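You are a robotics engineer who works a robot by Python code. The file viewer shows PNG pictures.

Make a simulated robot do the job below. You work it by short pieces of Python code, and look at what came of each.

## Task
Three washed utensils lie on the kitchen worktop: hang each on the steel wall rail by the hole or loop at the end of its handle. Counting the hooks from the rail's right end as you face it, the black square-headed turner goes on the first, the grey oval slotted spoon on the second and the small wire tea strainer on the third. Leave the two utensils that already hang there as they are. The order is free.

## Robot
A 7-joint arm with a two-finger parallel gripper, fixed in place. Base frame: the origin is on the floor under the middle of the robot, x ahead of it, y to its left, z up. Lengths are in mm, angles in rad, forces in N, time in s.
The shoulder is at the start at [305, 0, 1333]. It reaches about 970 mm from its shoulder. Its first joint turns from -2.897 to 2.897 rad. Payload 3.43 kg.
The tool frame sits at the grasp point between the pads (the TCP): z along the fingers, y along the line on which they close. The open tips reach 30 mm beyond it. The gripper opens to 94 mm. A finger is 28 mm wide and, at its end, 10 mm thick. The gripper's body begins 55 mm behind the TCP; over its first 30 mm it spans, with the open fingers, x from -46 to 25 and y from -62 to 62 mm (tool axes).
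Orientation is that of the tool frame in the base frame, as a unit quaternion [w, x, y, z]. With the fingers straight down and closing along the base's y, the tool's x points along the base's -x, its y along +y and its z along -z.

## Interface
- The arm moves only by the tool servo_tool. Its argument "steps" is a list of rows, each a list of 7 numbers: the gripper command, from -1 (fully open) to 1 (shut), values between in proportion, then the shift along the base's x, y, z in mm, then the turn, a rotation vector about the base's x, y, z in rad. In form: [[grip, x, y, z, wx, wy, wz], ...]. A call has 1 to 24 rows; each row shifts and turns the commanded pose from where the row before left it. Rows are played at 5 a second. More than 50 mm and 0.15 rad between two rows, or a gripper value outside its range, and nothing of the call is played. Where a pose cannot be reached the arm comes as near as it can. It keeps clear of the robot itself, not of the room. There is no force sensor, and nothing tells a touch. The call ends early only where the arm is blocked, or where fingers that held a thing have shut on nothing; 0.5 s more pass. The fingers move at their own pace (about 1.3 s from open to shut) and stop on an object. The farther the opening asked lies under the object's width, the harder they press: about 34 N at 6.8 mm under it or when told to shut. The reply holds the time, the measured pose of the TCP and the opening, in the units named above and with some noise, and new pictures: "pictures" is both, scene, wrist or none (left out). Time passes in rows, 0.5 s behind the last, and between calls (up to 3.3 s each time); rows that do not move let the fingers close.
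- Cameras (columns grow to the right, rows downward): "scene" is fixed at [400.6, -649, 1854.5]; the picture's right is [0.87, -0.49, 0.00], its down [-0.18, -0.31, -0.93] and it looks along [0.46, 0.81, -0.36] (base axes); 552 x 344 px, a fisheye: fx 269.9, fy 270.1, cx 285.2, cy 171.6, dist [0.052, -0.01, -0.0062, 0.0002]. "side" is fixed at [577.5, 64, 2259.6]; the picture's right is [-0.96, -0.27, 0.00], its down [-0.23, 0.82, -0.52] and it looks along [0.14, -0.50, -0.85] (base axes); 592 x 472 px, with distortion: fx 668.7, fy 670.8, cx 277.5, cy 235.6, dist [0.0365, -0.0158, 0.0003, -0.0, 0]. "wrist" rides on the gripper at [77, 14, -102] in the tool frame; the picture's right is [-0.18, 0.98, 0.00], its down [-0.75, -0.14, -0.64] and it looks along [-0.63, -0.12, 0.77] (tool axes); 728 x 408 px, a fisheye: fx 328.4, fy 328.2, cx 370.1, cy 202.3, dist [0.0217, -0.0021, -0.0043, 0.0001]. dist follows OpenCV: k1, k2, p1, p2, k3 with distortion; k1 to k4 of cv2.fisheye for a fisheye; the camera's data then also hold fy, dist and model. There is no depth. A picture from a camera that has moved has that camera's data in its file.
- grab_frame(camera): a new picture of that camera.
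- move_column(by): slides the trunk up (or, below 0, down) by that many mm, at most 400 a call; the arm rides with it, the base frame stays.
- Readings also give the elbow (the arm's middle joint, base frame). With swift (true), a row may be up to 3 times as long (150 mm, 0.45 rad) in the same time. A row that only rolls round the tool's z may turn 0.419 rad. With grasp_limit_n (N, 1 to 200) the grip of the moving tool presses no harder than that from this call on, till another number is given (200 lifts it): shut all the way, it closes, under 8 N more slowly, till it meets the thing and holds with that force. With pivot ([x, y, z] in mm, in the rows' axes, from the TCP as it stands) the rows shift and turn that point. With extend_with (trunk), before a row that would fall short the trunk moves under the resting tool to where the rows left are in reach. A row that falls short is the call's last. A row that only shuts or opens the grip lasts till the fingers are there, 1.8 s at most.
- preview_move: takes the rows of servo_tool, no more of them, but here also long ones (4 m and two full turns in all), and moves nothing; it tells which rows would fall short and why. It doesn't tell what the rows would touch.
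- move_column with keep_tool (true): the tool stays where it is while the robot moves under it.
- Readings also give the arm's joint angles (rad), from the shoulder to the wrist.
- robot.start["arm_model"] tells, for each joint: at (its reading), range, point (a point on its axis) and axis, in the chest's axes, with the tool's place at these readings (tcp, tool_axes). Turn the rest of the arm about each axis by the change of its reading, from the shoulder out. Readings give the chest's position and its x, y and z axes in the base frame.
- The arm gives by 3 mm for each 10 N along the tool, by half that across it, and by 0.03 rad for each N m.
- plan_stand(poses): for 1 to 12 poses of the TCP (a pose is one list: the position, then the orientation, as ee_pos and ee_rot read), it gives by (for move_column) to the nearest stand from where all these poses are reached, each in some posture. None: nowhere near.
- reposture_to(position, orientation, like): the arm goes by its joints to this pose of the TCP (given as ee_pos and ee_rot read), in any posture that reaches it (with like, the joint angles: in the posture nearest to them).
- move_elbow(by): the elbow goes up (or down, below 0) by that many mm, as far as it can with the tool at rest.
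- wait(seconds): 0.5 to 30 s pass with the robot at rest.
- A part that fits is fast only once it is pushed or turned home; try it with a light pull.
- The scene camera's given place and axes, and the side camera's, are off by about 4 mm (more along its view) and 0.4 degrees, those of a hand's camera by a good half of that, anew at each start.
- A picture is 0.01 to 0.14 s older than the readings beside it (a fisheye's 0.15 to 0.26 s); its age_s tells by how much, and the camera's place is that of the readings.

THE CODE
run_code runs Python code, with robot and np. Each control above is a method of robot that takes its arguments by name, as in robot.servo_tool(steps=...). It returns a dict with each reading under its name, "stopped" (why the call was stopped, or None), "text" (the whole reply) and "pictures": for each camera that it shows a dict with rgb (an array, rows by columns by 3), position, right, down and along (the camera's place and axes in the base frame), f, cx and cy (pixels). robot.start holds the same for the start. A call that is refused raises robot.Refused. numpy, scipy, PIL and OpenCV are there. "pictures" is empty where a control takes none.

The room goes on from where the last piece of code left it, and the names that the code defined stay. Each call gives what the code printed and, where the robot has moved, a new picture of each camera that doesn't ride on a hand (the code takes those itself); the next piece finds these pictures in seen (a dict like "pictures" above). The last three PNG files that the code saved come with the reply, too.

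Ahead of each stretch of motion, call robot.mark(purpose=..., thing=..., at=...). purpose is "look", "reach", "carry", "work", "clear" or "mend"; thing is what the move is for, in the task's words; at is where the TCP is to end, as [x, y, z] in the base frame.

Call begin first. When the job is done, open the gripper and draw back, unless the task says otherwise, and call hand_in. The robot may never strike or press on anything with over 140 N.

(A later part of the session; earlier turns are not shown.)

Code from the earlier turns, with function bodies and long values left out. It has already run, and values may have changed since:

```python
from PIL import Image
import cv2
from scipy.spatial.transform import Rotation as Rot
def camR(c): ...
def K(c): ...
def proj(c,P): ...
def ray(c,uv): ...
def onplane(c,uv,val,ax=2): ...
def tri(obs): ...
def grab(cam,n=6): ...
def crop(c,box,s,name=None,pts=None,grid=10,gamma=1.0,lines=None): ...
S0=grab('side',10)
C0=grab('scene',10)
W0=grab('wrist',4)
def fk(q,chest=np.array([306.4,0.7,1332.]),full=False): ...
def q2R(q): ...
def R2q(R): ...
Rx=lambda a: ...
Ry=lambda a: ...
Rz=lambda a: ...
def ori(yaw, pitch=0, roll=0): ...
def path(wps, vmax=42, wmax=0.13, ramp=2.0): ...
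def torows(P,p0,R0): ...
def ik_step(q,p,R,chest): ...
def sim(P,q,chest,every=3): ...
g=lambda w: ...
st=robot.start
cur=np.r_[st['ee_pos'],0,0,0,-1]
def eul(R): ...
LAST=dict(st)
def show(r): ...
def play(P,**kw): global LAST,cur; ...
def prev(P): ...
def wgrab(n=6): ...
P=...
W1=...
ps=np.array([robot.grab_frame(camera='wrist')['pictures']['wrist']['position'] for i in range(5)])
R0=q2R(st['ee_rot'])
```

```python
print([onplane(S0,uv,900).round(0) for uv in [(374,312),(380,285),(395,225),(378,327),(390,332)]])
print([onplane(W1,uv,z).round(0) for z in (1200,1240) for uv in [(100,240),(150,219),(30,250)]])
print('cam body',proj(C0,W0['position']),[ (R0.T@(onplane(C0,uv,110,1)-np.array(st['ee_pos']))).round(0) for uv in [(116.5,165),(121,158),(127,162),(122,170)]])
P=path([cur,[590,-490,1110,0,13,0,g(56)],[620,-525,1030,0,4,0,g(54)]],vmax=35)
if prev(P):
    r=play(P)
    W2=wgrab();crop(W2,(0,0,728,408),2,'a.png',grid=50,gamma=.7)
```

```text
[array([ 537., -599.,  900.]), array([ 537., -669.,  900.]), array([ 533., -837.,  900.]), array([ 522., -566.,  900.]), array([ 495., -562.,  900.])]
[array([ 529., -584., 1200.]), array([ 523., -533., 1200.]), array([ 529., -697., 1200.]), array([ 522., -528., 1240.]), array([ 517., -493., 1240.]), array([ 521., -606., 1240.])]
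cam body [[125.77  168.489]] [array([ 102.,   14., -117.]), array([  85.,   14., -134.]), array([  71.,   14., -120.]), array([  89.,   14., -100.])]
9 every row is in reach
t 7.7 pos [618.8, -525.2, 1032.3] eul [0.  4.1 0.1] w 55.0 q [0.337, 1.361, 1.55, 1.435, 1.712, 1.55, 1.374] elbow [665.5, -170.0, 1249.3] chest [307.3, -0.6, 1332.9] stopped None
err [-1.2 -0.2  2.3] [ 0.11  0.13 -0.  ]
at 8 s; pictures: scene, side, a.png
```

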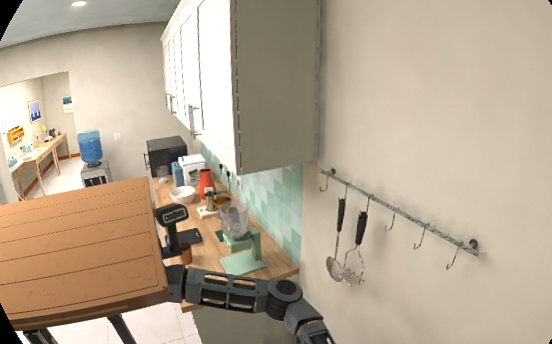

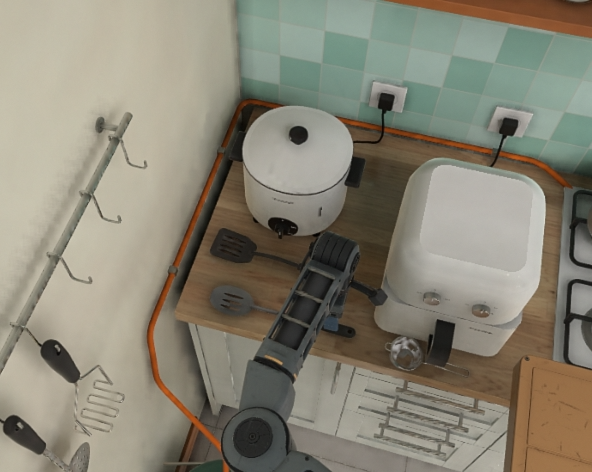

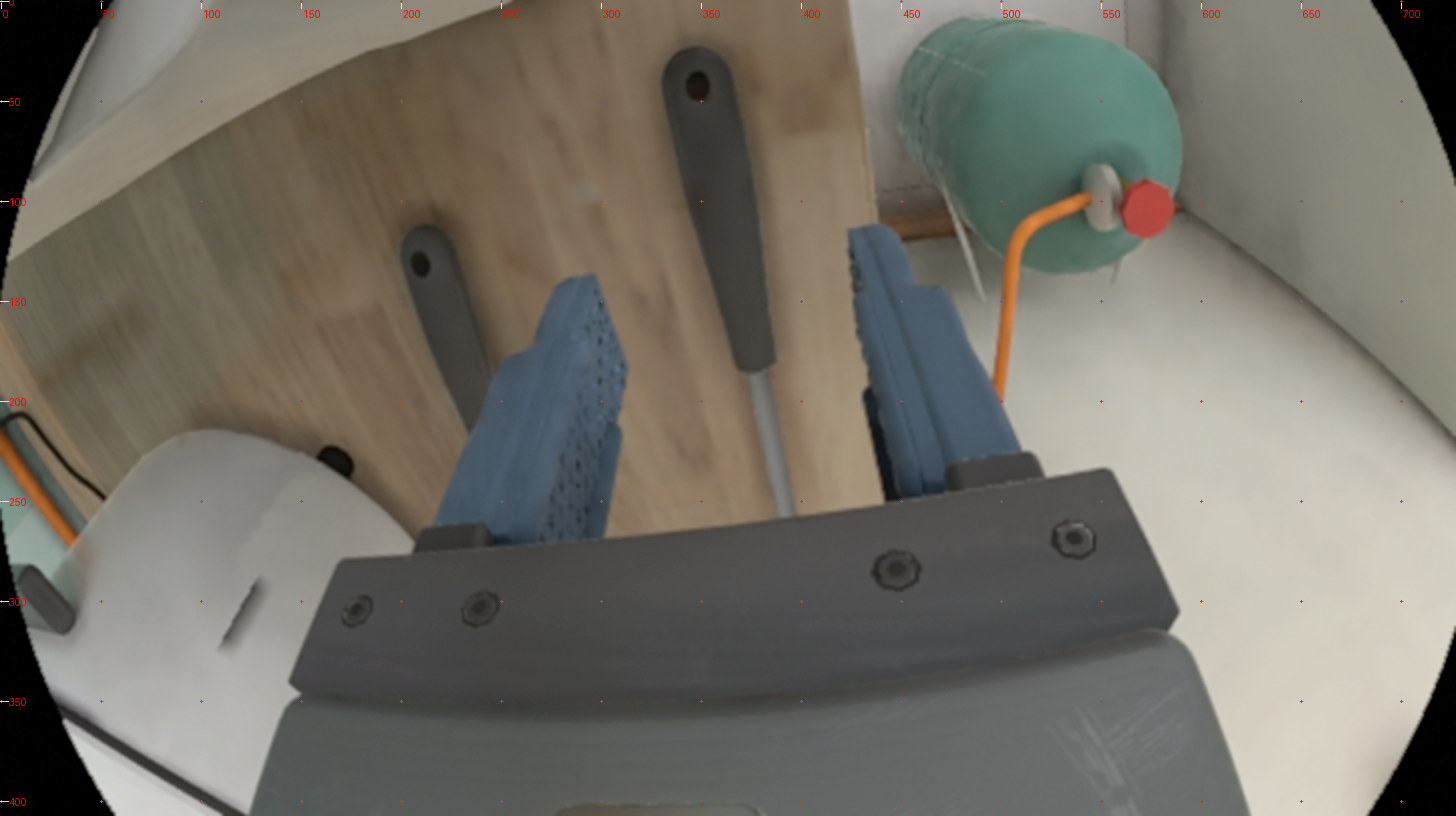

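```python
crop(W2,(310,10,450,200),6,'a.png',gamma=.5)
crop(W2,(180,100,270,225),8,'b.png',gamma=.5)
crop(S0,(285,255,365,360),11,'c.png',gamma=.5)
print(W2['position'],W2['R'].T@(W2['position']-W2['p']))
```

```text
[ 549.6 -510.4 1138.2] [  76.642   15.007 -100.615]
at 8 s; pictures: a.png, b.png, c.png
```

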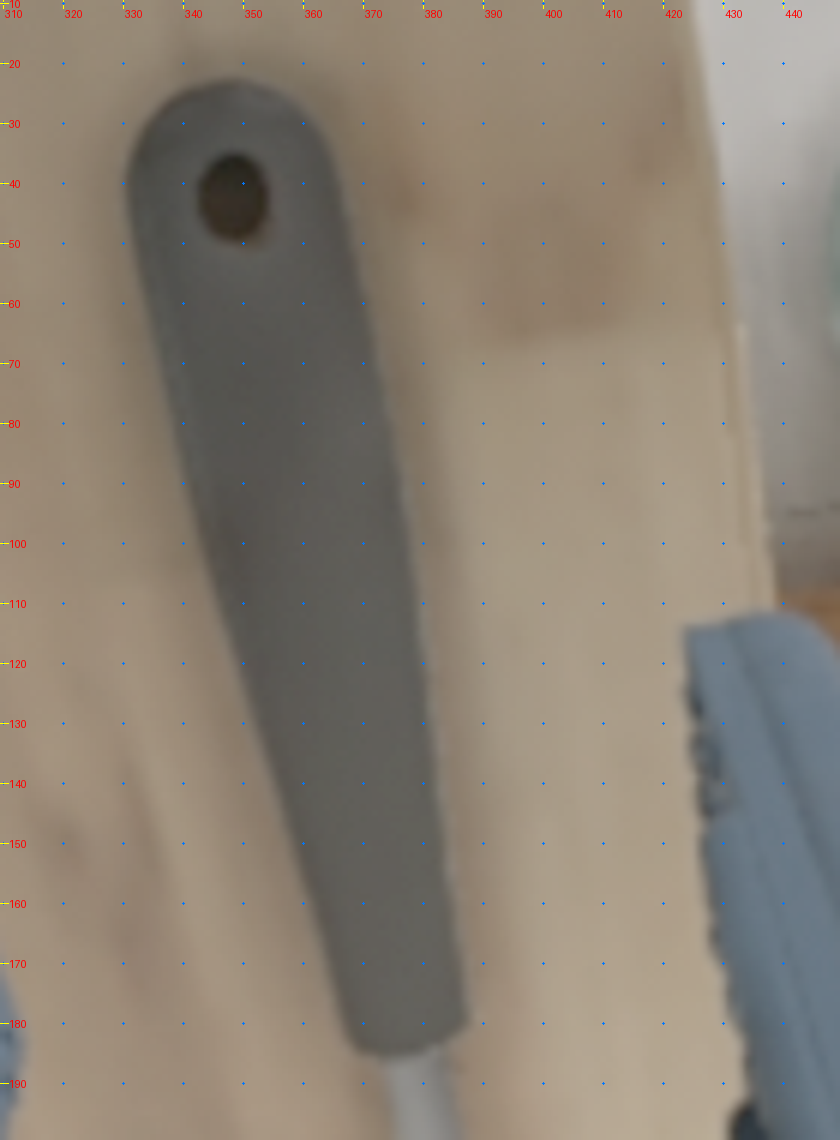

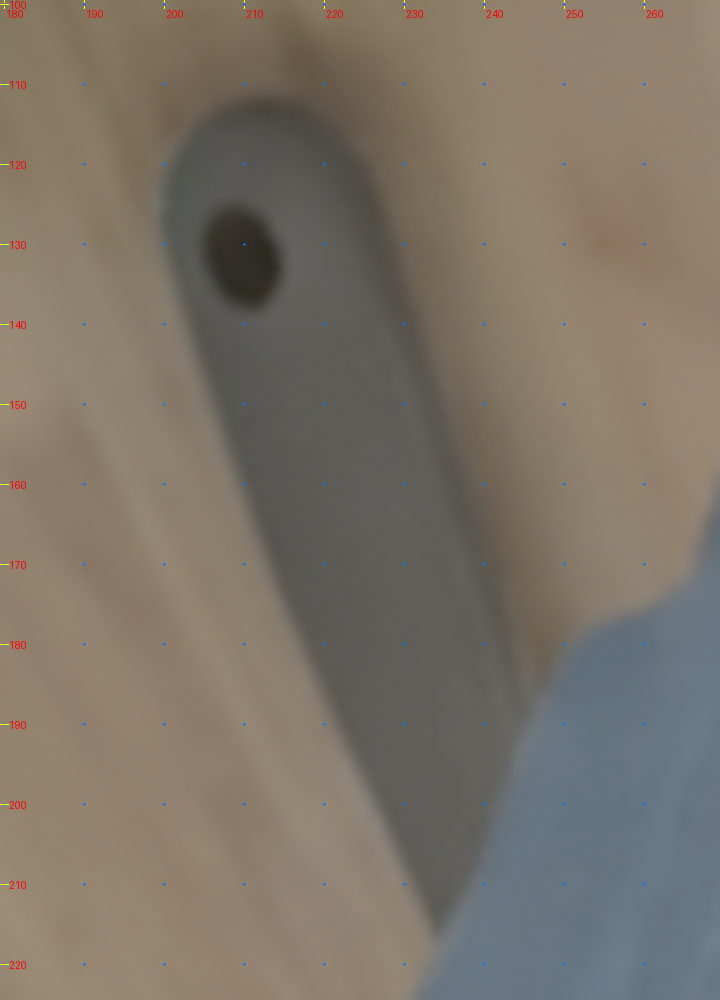

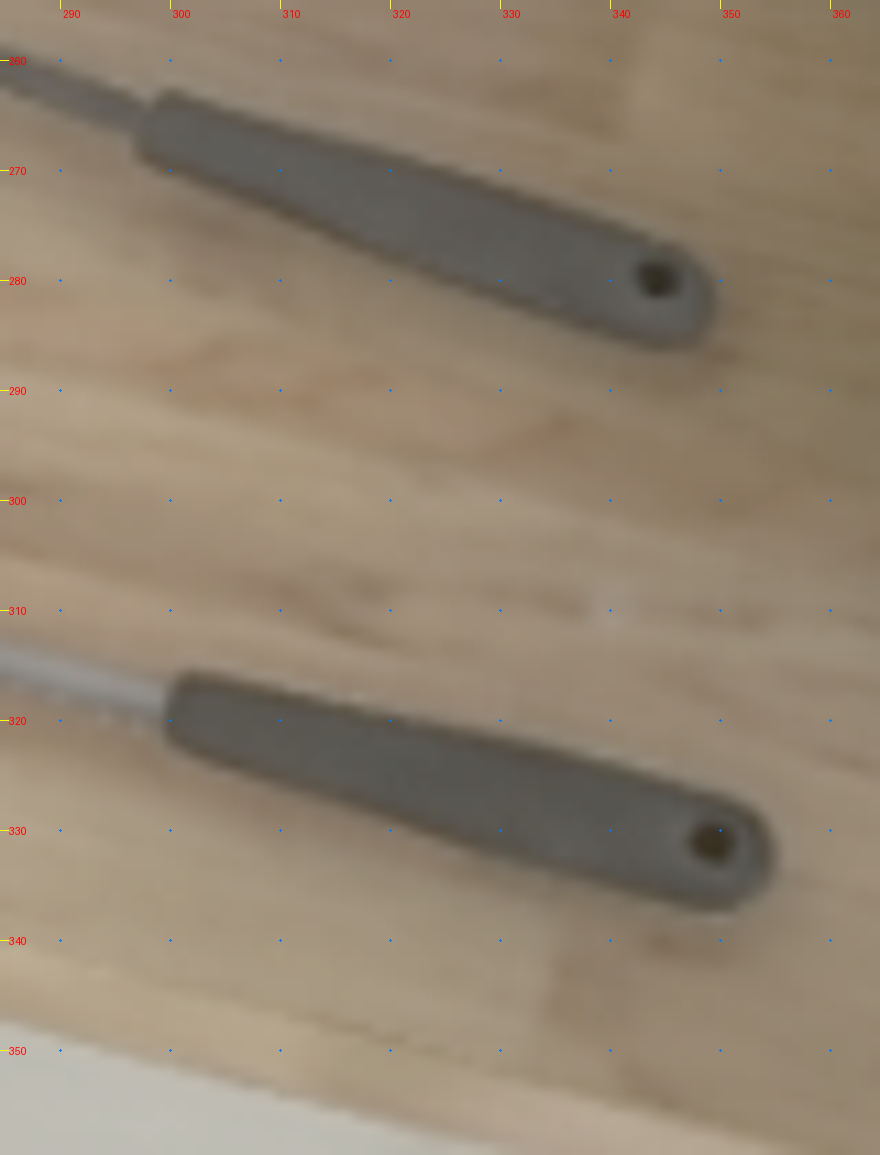

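```python
print('s hole',tri([(S0,(349.3,331.2)),(W2,(348.4,42.3))]),tri([(W1,(307.8,203)),(W2,(348.4,42.3))]))
print('t hole',tri([(S0,(344.3,279.8)),(W2,(209.8,131.7))]))
print('s neck',tri([(S0,(299.7,318.3)),(W2,(377.5,185.3))]))
print('patch',tri([(W1,(348.5,214.5)),(W2,(422,64))]),tri([(S0,(339.8,309.3)),(W2,(291,95))]))
def ortho(c,z,xr,yr,res=1.0):
    xs=np.arange(xr[0],xr[1],res);ys=np.arange(yr[0],yr[1],res);X,Y=np.meshgrid(xs,ys,indexing='ij')
    uv=proj(c,np.c_[X.ravel(),Y.ravel(),np.full(X.size,z)]).astype(np.float32)
    return cv2.remap(c['rgb'],uv[:,0].reshape(X.shape),uv[:,1].reshape(X.shape),cv2.INTER_CUBIC)
def ncc(a,b,s=2):
    f=lambda x:(lambda y:cv2.GaussianBlur(y,(0,0),s)-cv2.GaussianBlur(y,(0,0),10))(np.log(x.astype(float).mean(2)+5))
    a=f(a);b=f(b);return np.corrcoef(a.ravel(),b.ravel())[0,1]
for z in range(870,925,3):
    print(z,round(ncc(ortho(W1,z,(565,660),(-520,-483)),ortho(W2,z,(565,660),(-520,-483))),3),round(ncc(ortho(S0,z,(565,635),(-640,-565)),ortho(W2,z,(565,635),(-640,-565))),3),round(ncc(ortho(W1,z,(570,650),(-1000,-720)),ortho(W2,z,(570,650),(-1000,-720))),3),round(ncc(ortho(S0,z,(570,630),(-900,-700)),ortho(W2,z,(570,630),(-900,-700))),3))
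Image.fromarray(np.vstack([(255*(ortho(c,895,(540,720),(-1000,-460),.4)/255.)**.6).astype(np.uint8) for c in (S0,W1,W2)])).save('a.png')
```

```text
s hole (array([ 579.095, -533.619,  912.785]), [1.5, 1.5]) (array([ 574.678, -531.291,  931.923]), [0.6, 0.6])
t hole (array([ 617.192, -653.164,  915.934]), [1.3, 1.3])
s neck (array([ 691.41 , -533.752,  915.79 ]), [0.1, 0.1])
patch (array([ 602.041, -486.402,  908.439]), [0.0, 0.0]) (array([ 611.714, -589.067,  890.973]), [0.8, 0.8])
870 0.161 0.364 -0.034 0.088
873 0.178 0.464 -0.031 0.082
876 0.206 0.554 -0.021 0.088
879 0.255 0.639 -0.003 0.084
882 0.321 0.716 0.01 0.064
885 0.388 0.78 0.026 0.042
888 0.447 0.825 0.048 0.032
891 0.494 0.853 0.067 0.03
894 0.536 0.877 0.087 0.015
897 0.574 0.901 0.104 0.012
900 0.603 0.898 0.117 0.043
903 0.619 0.873 0.124 0.121
906 0.628 0.85 0.122 0.287
909 0.633 0.85 0.105 0.488
912 0.63 0.848 0.084 0.641
915 0.624 0.863 0.059 0.648
918 0.615 0.852 0.038 0.506
921 0.613 0.809 0.031 0.312
924 0.62 0.754 0.032 0.183
at 8 s; pictures: a.png
```

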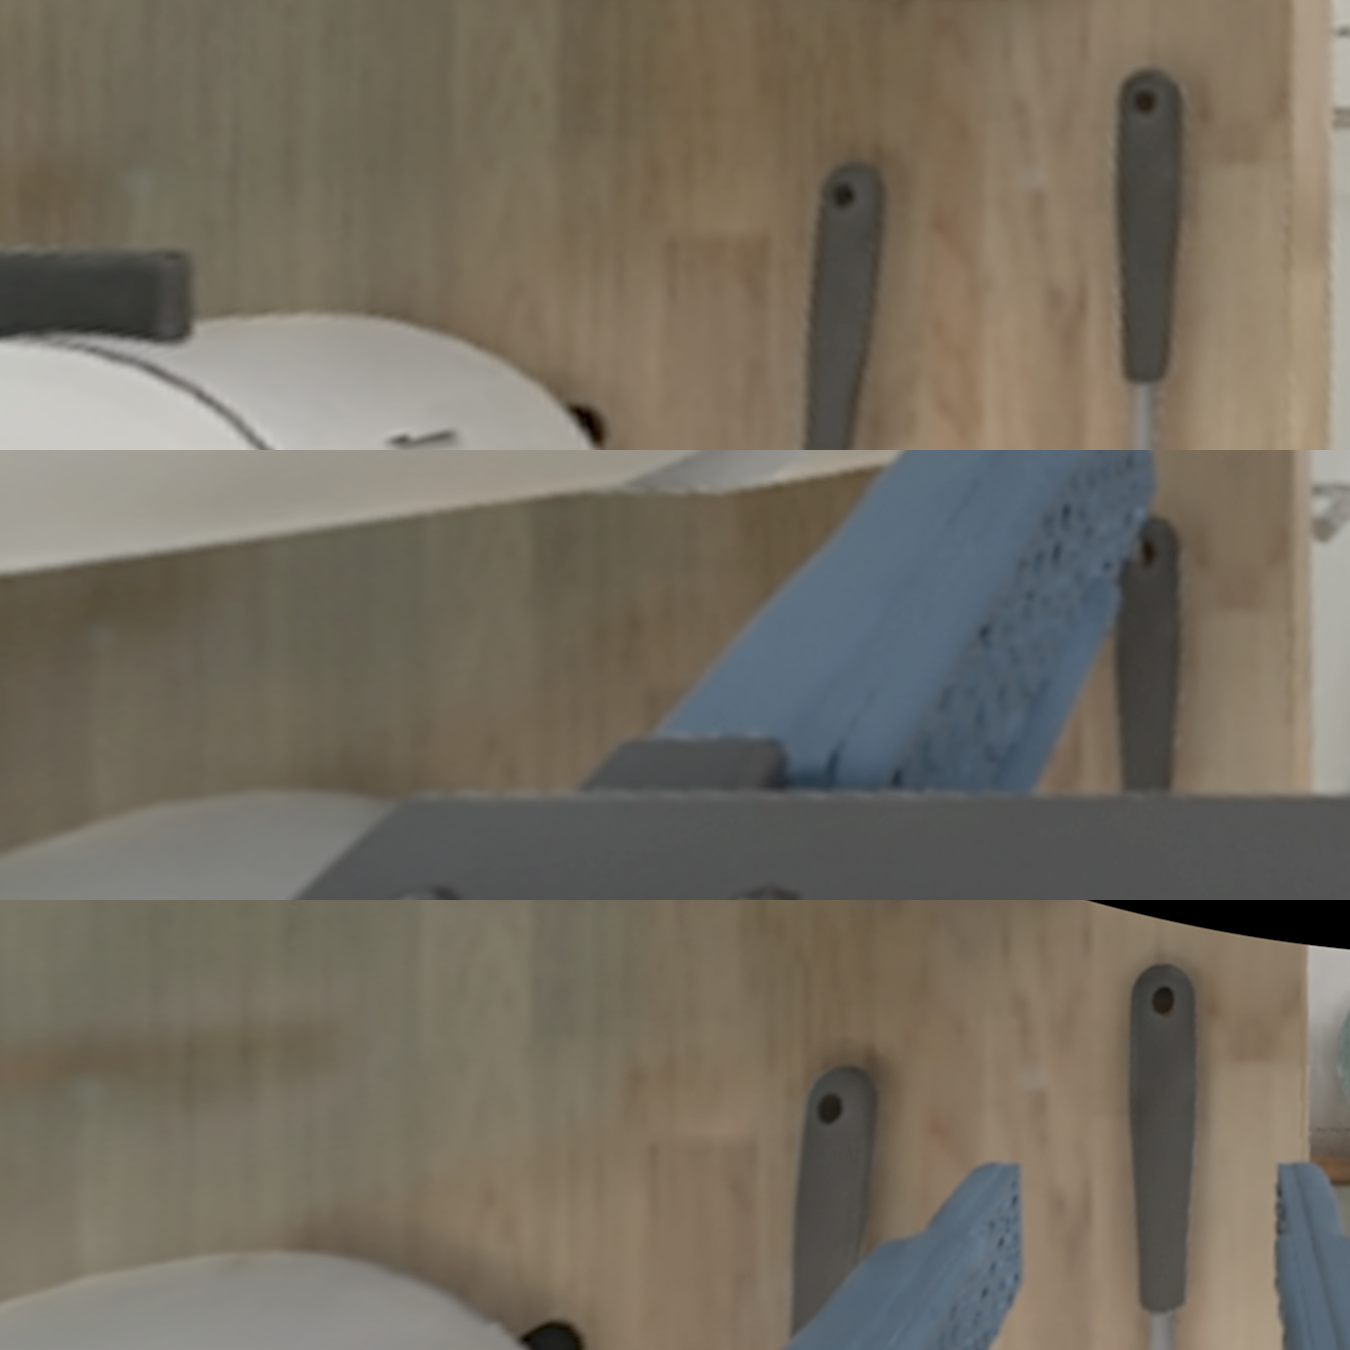

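```python
def hp(x,s1=1.5,s2=14):
    y=np.log(x.astype(np.float32)+5); return cv2.GaussianBlur(y,(0,0),s1)-cv2.GaussianBlur(y,(0,0),s2)
def match(ca,cb,z,x,y,h=16,m=8,res=.5,s1=2.5):
    pad=10
    A=hp(ortho(ca,z,(x-h-pad,x+h+pad),(y-h-pad,y+h+pad),res),s1);B=hp(ortho(cb,z,(x-h-m-pad,x+h+m+pad),(y-h-m-pad,y+h+m+pad),res),s1)
    k=int(pad/res);A=A[k:-k,k:-k];B=B[k:-k,k:-k]
    M=cv2.matchTemplate(np.ascontiguousarray(B),np.ascontiguousarray(A),cv2.TM_CCOEFF_NORMED);i,j=np.unravel_index(M.argmax(),M.shape)
    if i in(0,M.shape[0]-1) or j in (0,M.shape[1]-1): return None
    cx=M[i-1,j]-2*M[i,j]+M[i+1,j];cy=M[i,j-1]-2*M[i,j]+M[i,j+1]
    di=(M[i-1,j]-M[i+1,j])/2/cx;dj=(M[i,j-1]-M[i,j+1])/2/cy
    return np.array([(i+di)*res-m,(j+dj)*res-m,M[i,j],-cx*100,-cy*100])
for x,y in [(600,-497),(660,-500),(570,-580),(608,-583),(650,-575),(700,-570),(740,-575),(620,-615),(570,-650),(570,-700),(632,-700),(632,-725),(590,-760),(640,-770),(590,-810),(630,-810),(600,-870),(605,-925)]:
    print(x,y,match(S0,W2,908,x,y),match(W1,W2,908,x,y))
Image.fromarray(np.vstack([(255*(ortho(c,909,(540,720),(-1000,-460),.4)/255.)**.6).astype(np.uint8) for c in (S0,W1,W2)])).save('a.png')
for z in (915,920,925): print(onplane(W2,(348.4,42.3),z),onplane(W2,(377.5,183),z),onplane(W2,(330.5,43),z),onplane(W2,(366,38),z),onplane(W2,(346,110),z),onplane(W2,(378,104),z))
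```

```text
600 -497 [-3.686 -1.303  0.897  0.814  0.64 ] [0.369 1.23  0.777 0.773 1.404]
660 -500 None [1.525 7.704 0.107 0.022 0.109]
570 -580 [-2.347 -1.815  0.931  0.827  3.689] [-3.859  6.388  0.211  0.33   0.967]
608 -583 [-2.865 -1.733  0.969  0.972  2.462] [ 0.455 -5.093  0.308  0.375  1.061]
650 -575 [-3.027 -1.148  0.415  0.19   1.936] None
700 -570 None None
740 -575 [-2.432 -0.805  0.972  0.36   2.956] None
620 -615 [-2.417 -2.262  0.894  0.349  1.084] [-6.82  -4.979  0.51   0.192  0.632]
570 -650 [-2.335 -2.604  0.907  0.459  4.685] None
570 -700 [-2.391 -3.049  0.93   0.41   3.069] [-7.503  3.094  0.58   0.429  0.382]
632 -700 [-1.914 -2.349  0.968  1.264  1.363] None
632 -725 [-1.738 -2.6    0.95   0.925  2.672] [2.343 2.676 0.228 0.198 0.744]
590 -760 [-1.889 -3.395  0.964  0.344  2.615] [1.087 2.618 0.941 0.35  3.411]
640 -770 [-0.604 -2.948  0.849  0.304  2.879] [0.581 2.813 0.88  0.295 3.082]
590 -810 [-2.755 -4.12   0.941  0.233  3.678] [1.006 2.803 0.936 0.499 3.834]
630 -810 [-1.089 -3.544  0.931  0.256  2.004] [1.122 2.805 0.893 0.267 2.27 ]
600 -870 [-0.967 -5.013  0.712  0.273  2.355] [0.35  2.588 0.602 0.312 2.147]
605 -925 [ 0.039 -5.583  0.816  0.942  0.9  ] [3.822 2.881 0.739 0.413 0.66 ]
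[ 577.371 -532.868  915.   ] [ 689.782 -533.501  915.   ] [ 575.331 -544.57   915.   ] [ 576.754 -520.952  915.   ] [ 624.673 -544.765  915.   ] [ 624.431 -521.552  915.   ]
[ 576.749 -532.365  920.   ] [ 686.641 -532.983  920.   ] [ 574.755 -543.805  920.   ] [ 576.146 -520.716  920.   ] [ 622.992 -543.995  920.   ] [ 622.754 -521.302  920.   ]
[ 576.127 -531.861  925.   ] [ 683.501 -532.466  925.   ] [ 574.179 -543.039  925.   ] [ 575.538 -520.479  925.   ] [ 621.31  -543.225  925.   ] [ 621.078 -521.052  925.   ]
at 8 s; pictures: a.png
```

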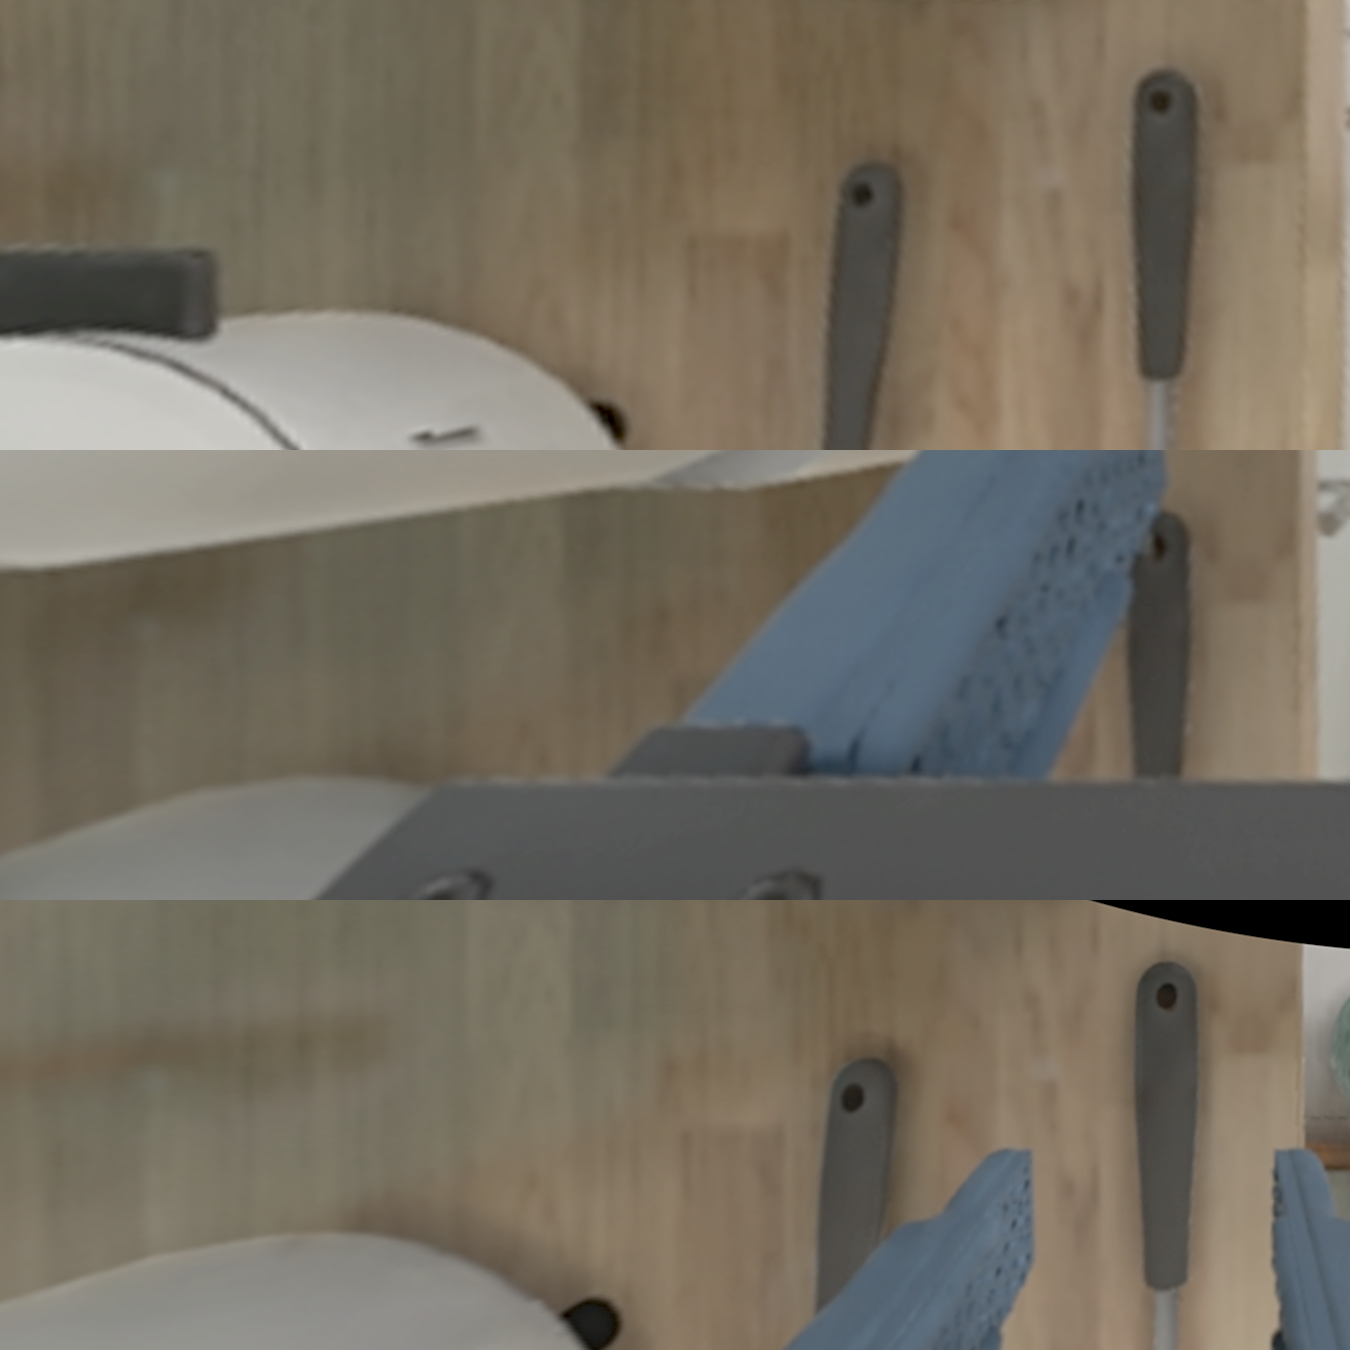

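```python
HE_t=np.array([77.,14,-102]);HE_R=camR(dict(right=[-0.1837,0.983,0],down=[-0.7553,-0.1411,-0.640],along=[-0.6291,-0.1176,0.7684]))
def tcam(c):
    d=dict(c);d['position']=HE_t.copy();d['right'],d['down'],d['along']=HE_R;return d
def tpose(c):
    R=camR(c).T@HE_R;return c['position']-R@HE_t,R
T=tcam(W2)
print([onplane(T,uv,30).round(1) for uv in [(297,137),(423.5,113.7),(291,138),(431,113)]])
for c in (W0,W1,W2):
    p,R=tpose(c);print(p,eul(R))
P=path([cur,[623,-532.3,975,-0.3,0,0,g(48)]],vmax=25)
if prev(P):
    r=play(P)
    W3=wgrab();crop(W3,(0,0,728,408),2,'a.png',grid=50,gamma=.7);p,R=tpose(W3);print(p,eul(R))
    crop(W3,(280,0,450,170),7,'b.png',gamma=.5)
```

```text
[array([ 13.5, -32.1,  30. ]), array([14.3, 26.1, 30. ]), array([ 13.6, -35. ,  30. ]), array([14.2, 29.4, 30. ])]
[ 406.521   95.593 1523.192] [-0.025 -0.071  0.015]
[ 524.838 -417.283 1203.376] [-0.258 27.824 -0.107]
[ 619.261 -524.455 1031.061] [-0.129  4.002  0.057]
5 every row is in reach
t 9.0 pos [619.3, -532.2, 977.5] eul [-0.1  0.1  0.2] w 48.8 q [0.368, 1.307, 1.614, 1.388, 1.824, 1.484, 1.368] elbow [654.5, -176.3, 1227.5] chest [307.7, -0.3, 1330.2] stopped None
err [-3.7  0.1  2.5] [0.23 0.11 0.19]
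[ 620.424 -532.237  976.647] [-0.043 -0.132  0.124]
at 9 s; pictures: scene, side, a.png, b.png
```

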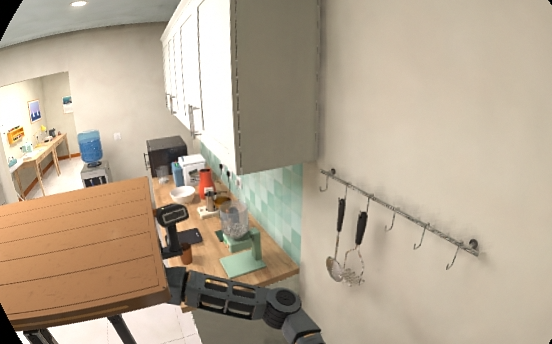

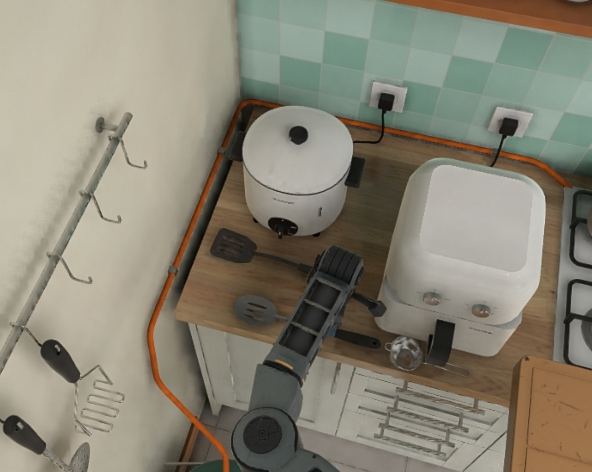

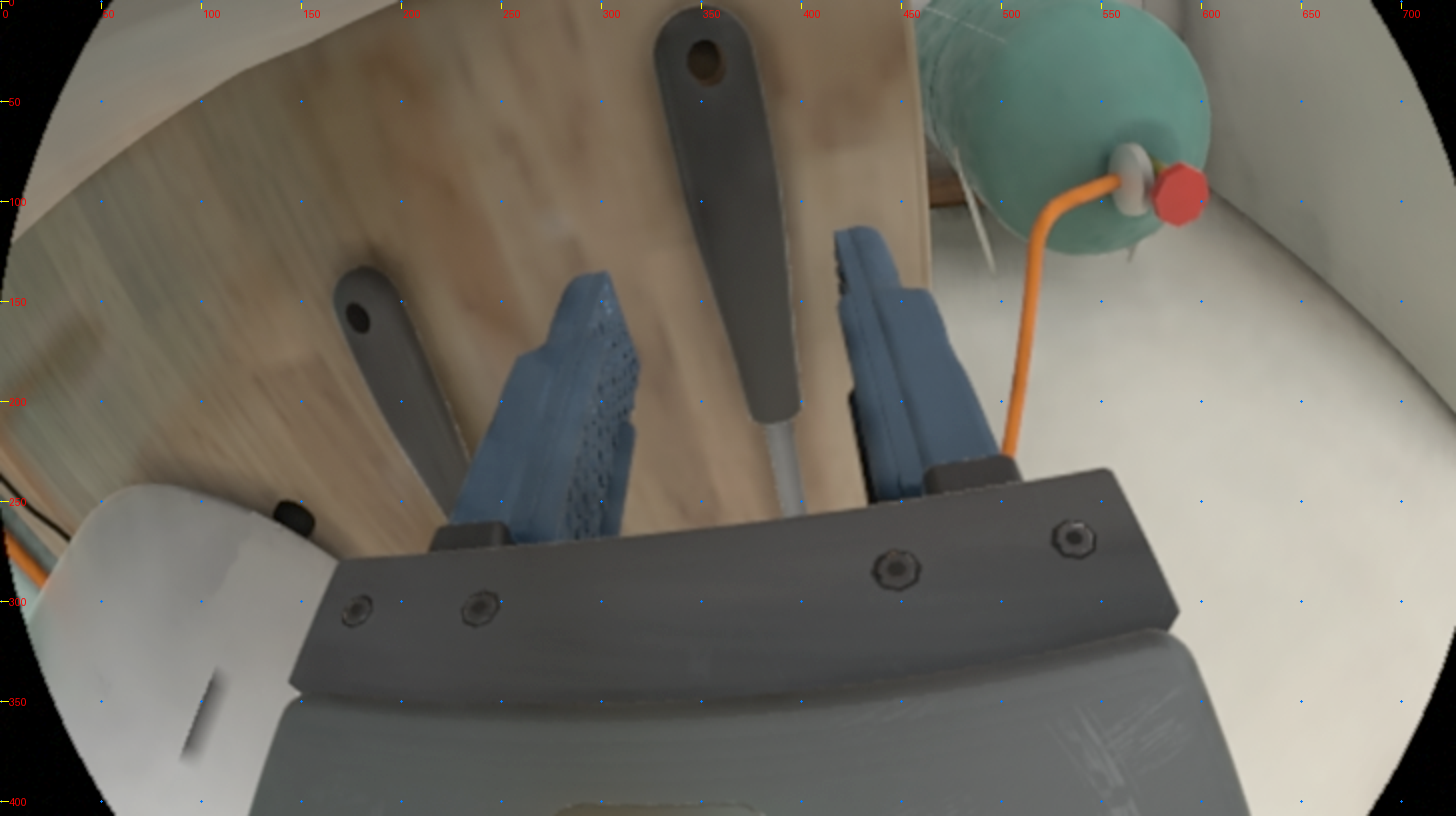

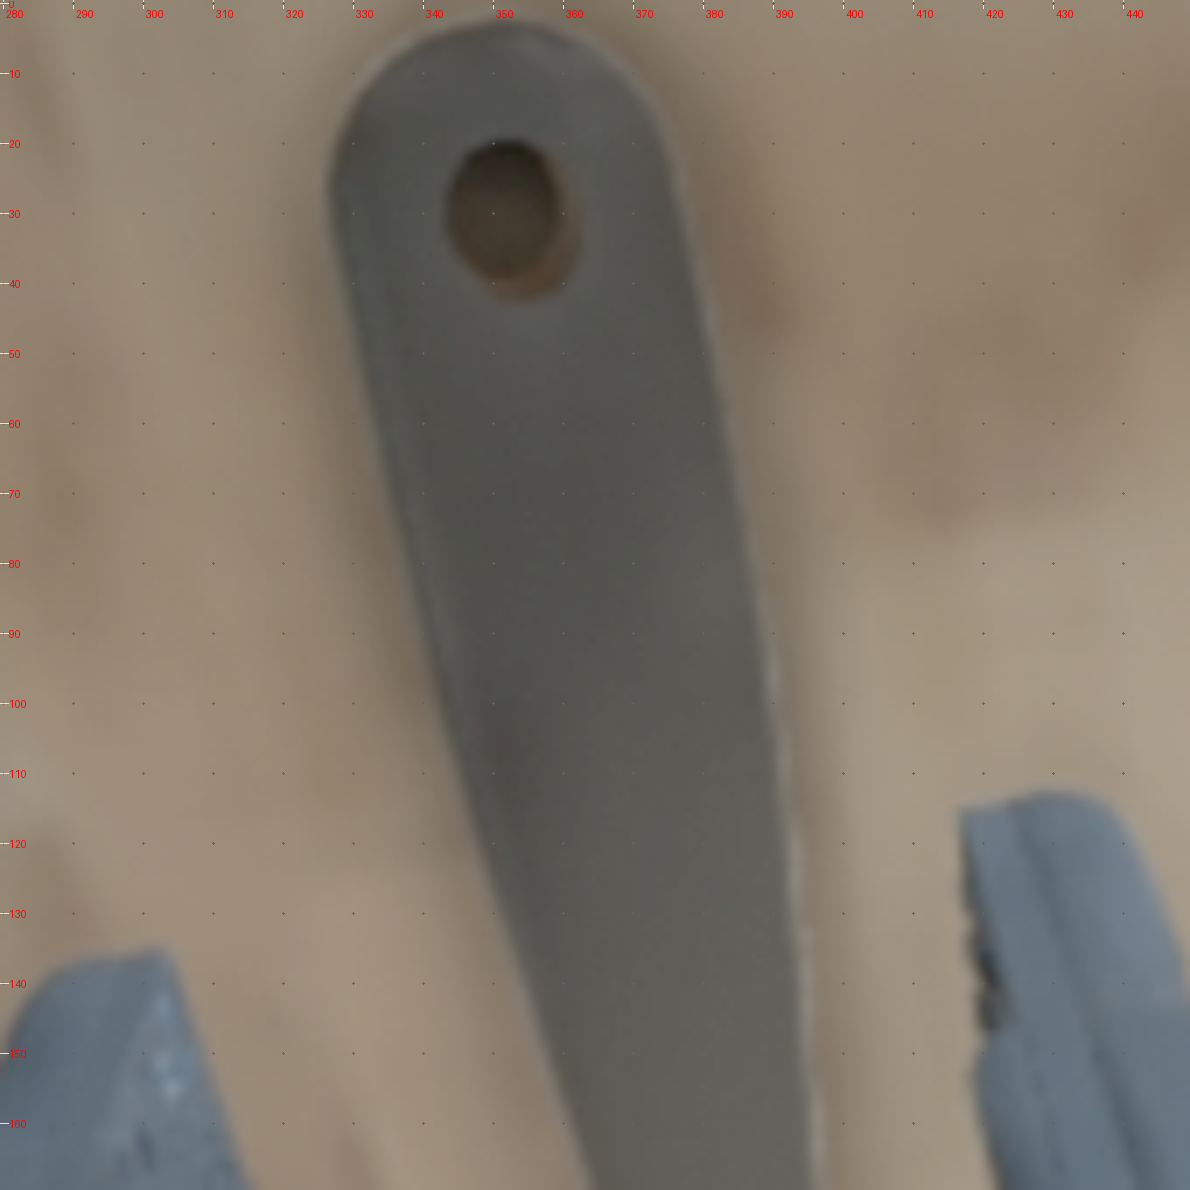

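```python
S2=grab('side',6);W4=wgrab()
crop(W4,(0,0,728,408),2,'a.png',grid=50,gamma=.7);p,R=tpose(W4);print(p,eul(R))
crop(S2,(195,215,485,390),6,'b.png',gamma=.7)
```

```text
[ 620.424 -532.237  976.647] [-0.043 -0.132  0.124]
at 9 s; pictures: a.png, b.png
```

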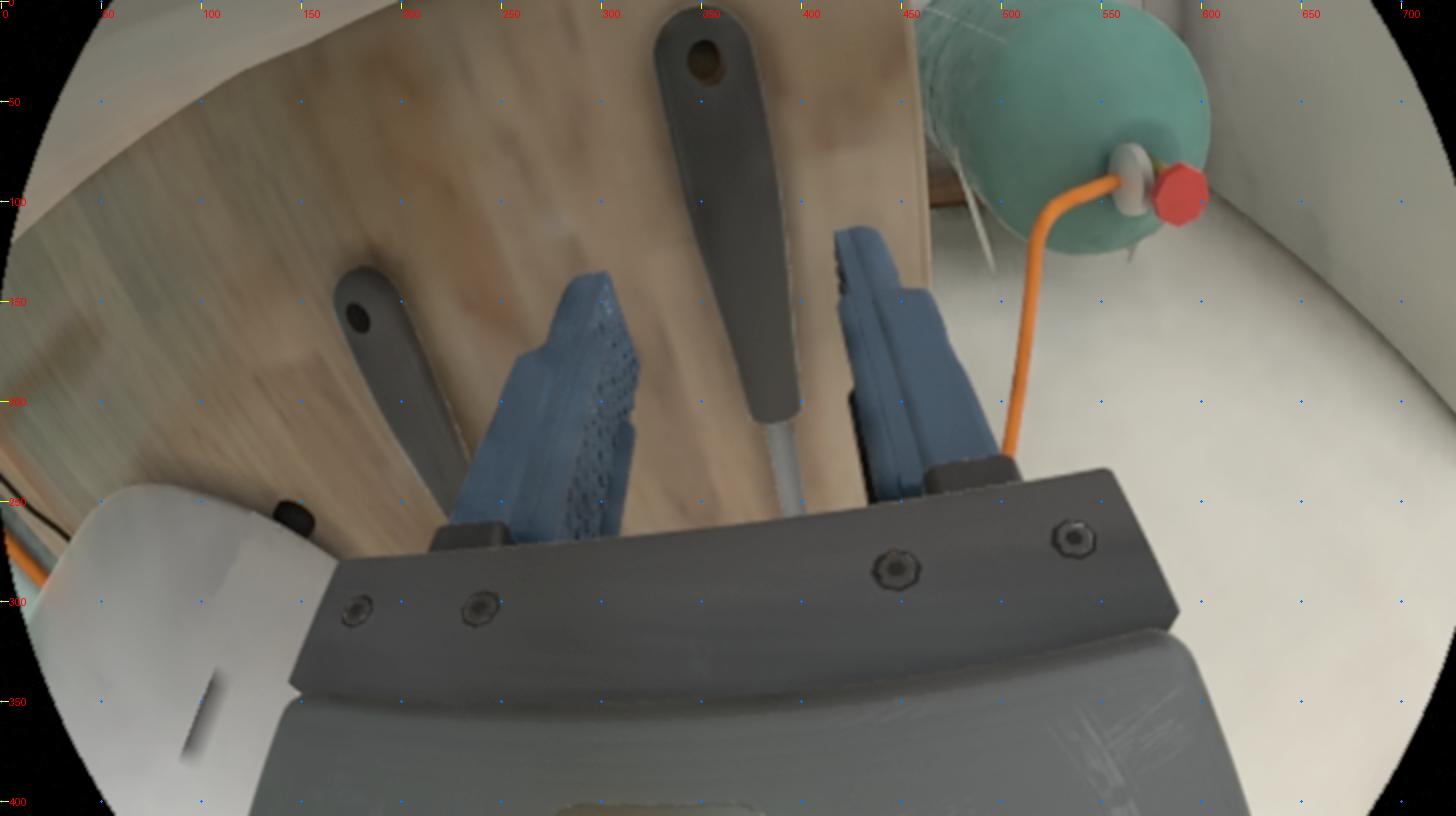

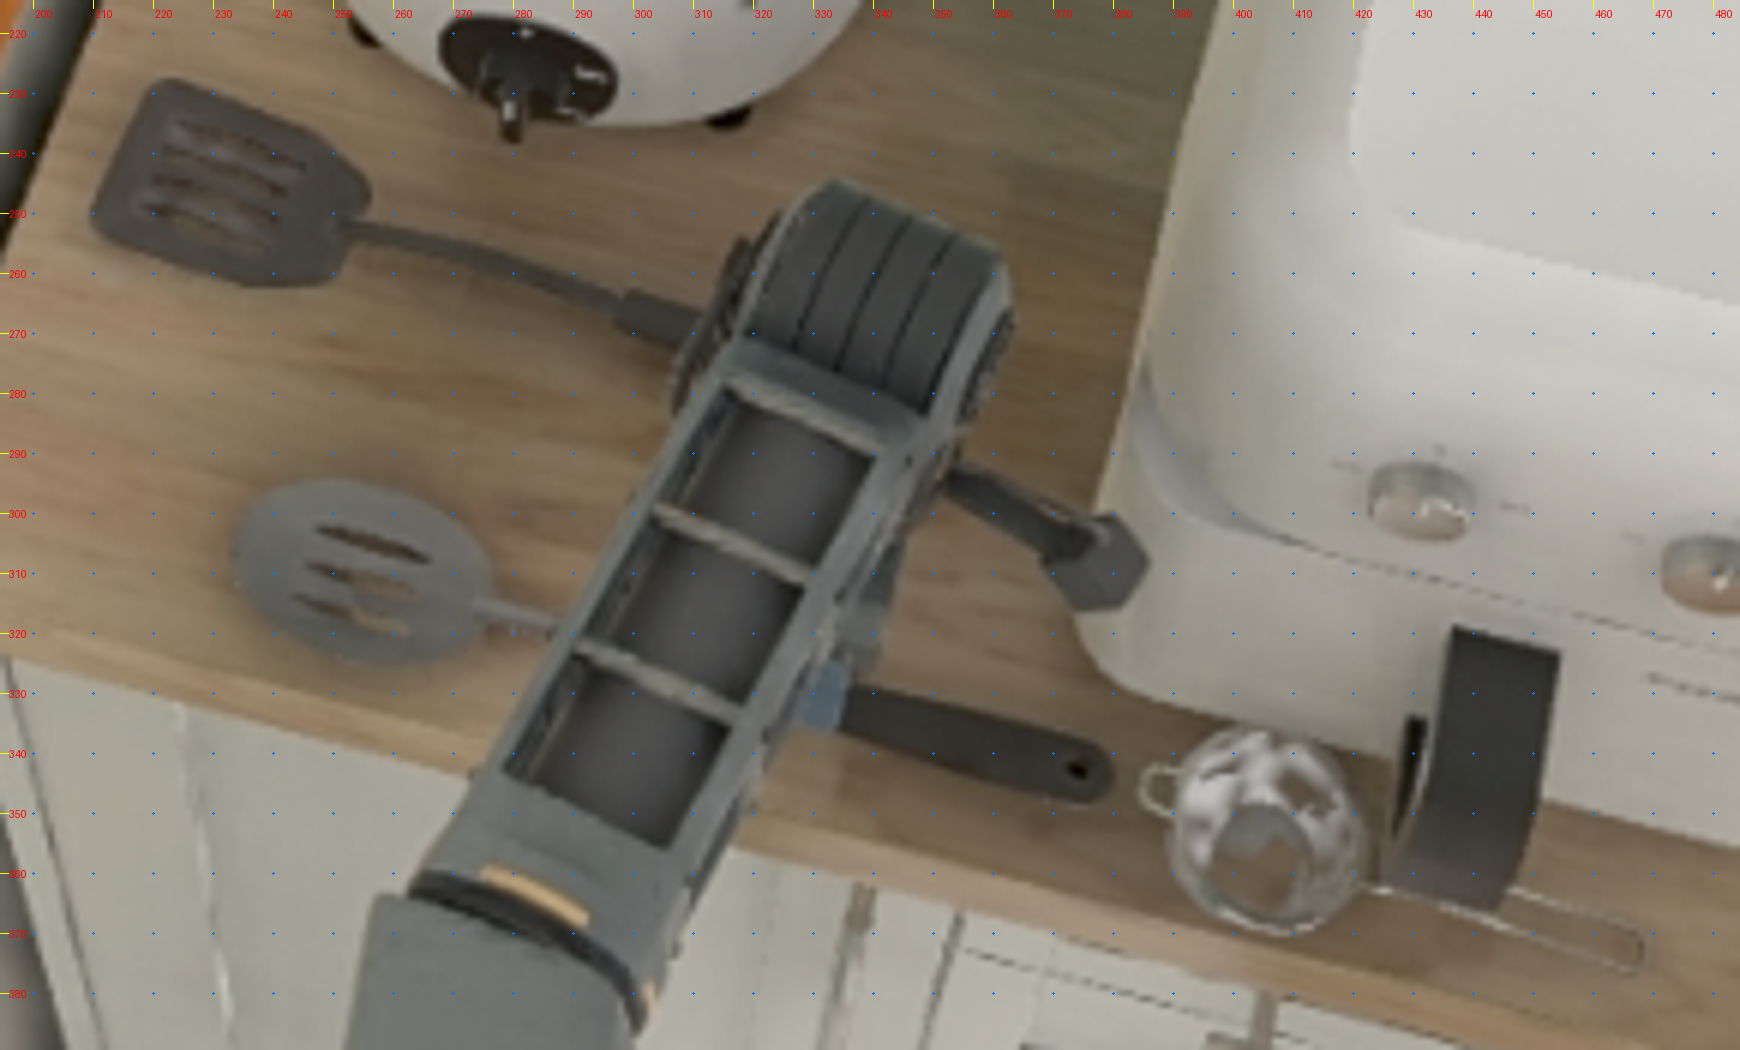

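```python
print(W4['age_s'],S2['age_s'])
def rest(t=0.5):
    global LAST
    LAST=robot.wait(seconds=t);show(LAST)
rest(1.0)
S2=grab('side',6);W4=wgrab()
crop(W4,(0,0,728,408),2,'a.png',grid=50,gamma=.7);p,R=tpose(W4);print(p,eul(R))
crop(S2,(220,280,430,380),8,'b.png',gamma=.6)
print(tri([(W2,(348.8,43)),(W3,(352.7,31))]),tri([(W2,(377.5,185.3)),(W3,(389,210))]),tri([(W2,(209.8,131.7)),(W3,(178.5,158.5))]))
```

```text
0.193 0.047
t 10.0 pos [619.1, -532.2, 977.6] eul [-0.1  0.   0.1] w 48.8 q [0.368, 1.307, 1.614, 1.389, 1.824, 1.484, 1.368] elbow [654.5, -176.3, 1227.5] chest [307.6, -0.3, 1330.2] stopped None
[ 620.253 -532.302  976.878] [-0.054 -0.15   0.096]
(array([ 594.645, -544.759,  775.547]), [2.1, 2.1]) (array([ 705.068, -534.977,  894.113]), [1.1, 1.1]) (array([ 613.091, -647.998,  926.79 ]), [0.7, 0.7])
at 10 s; pictures: scene, side, a.png, b.png
```

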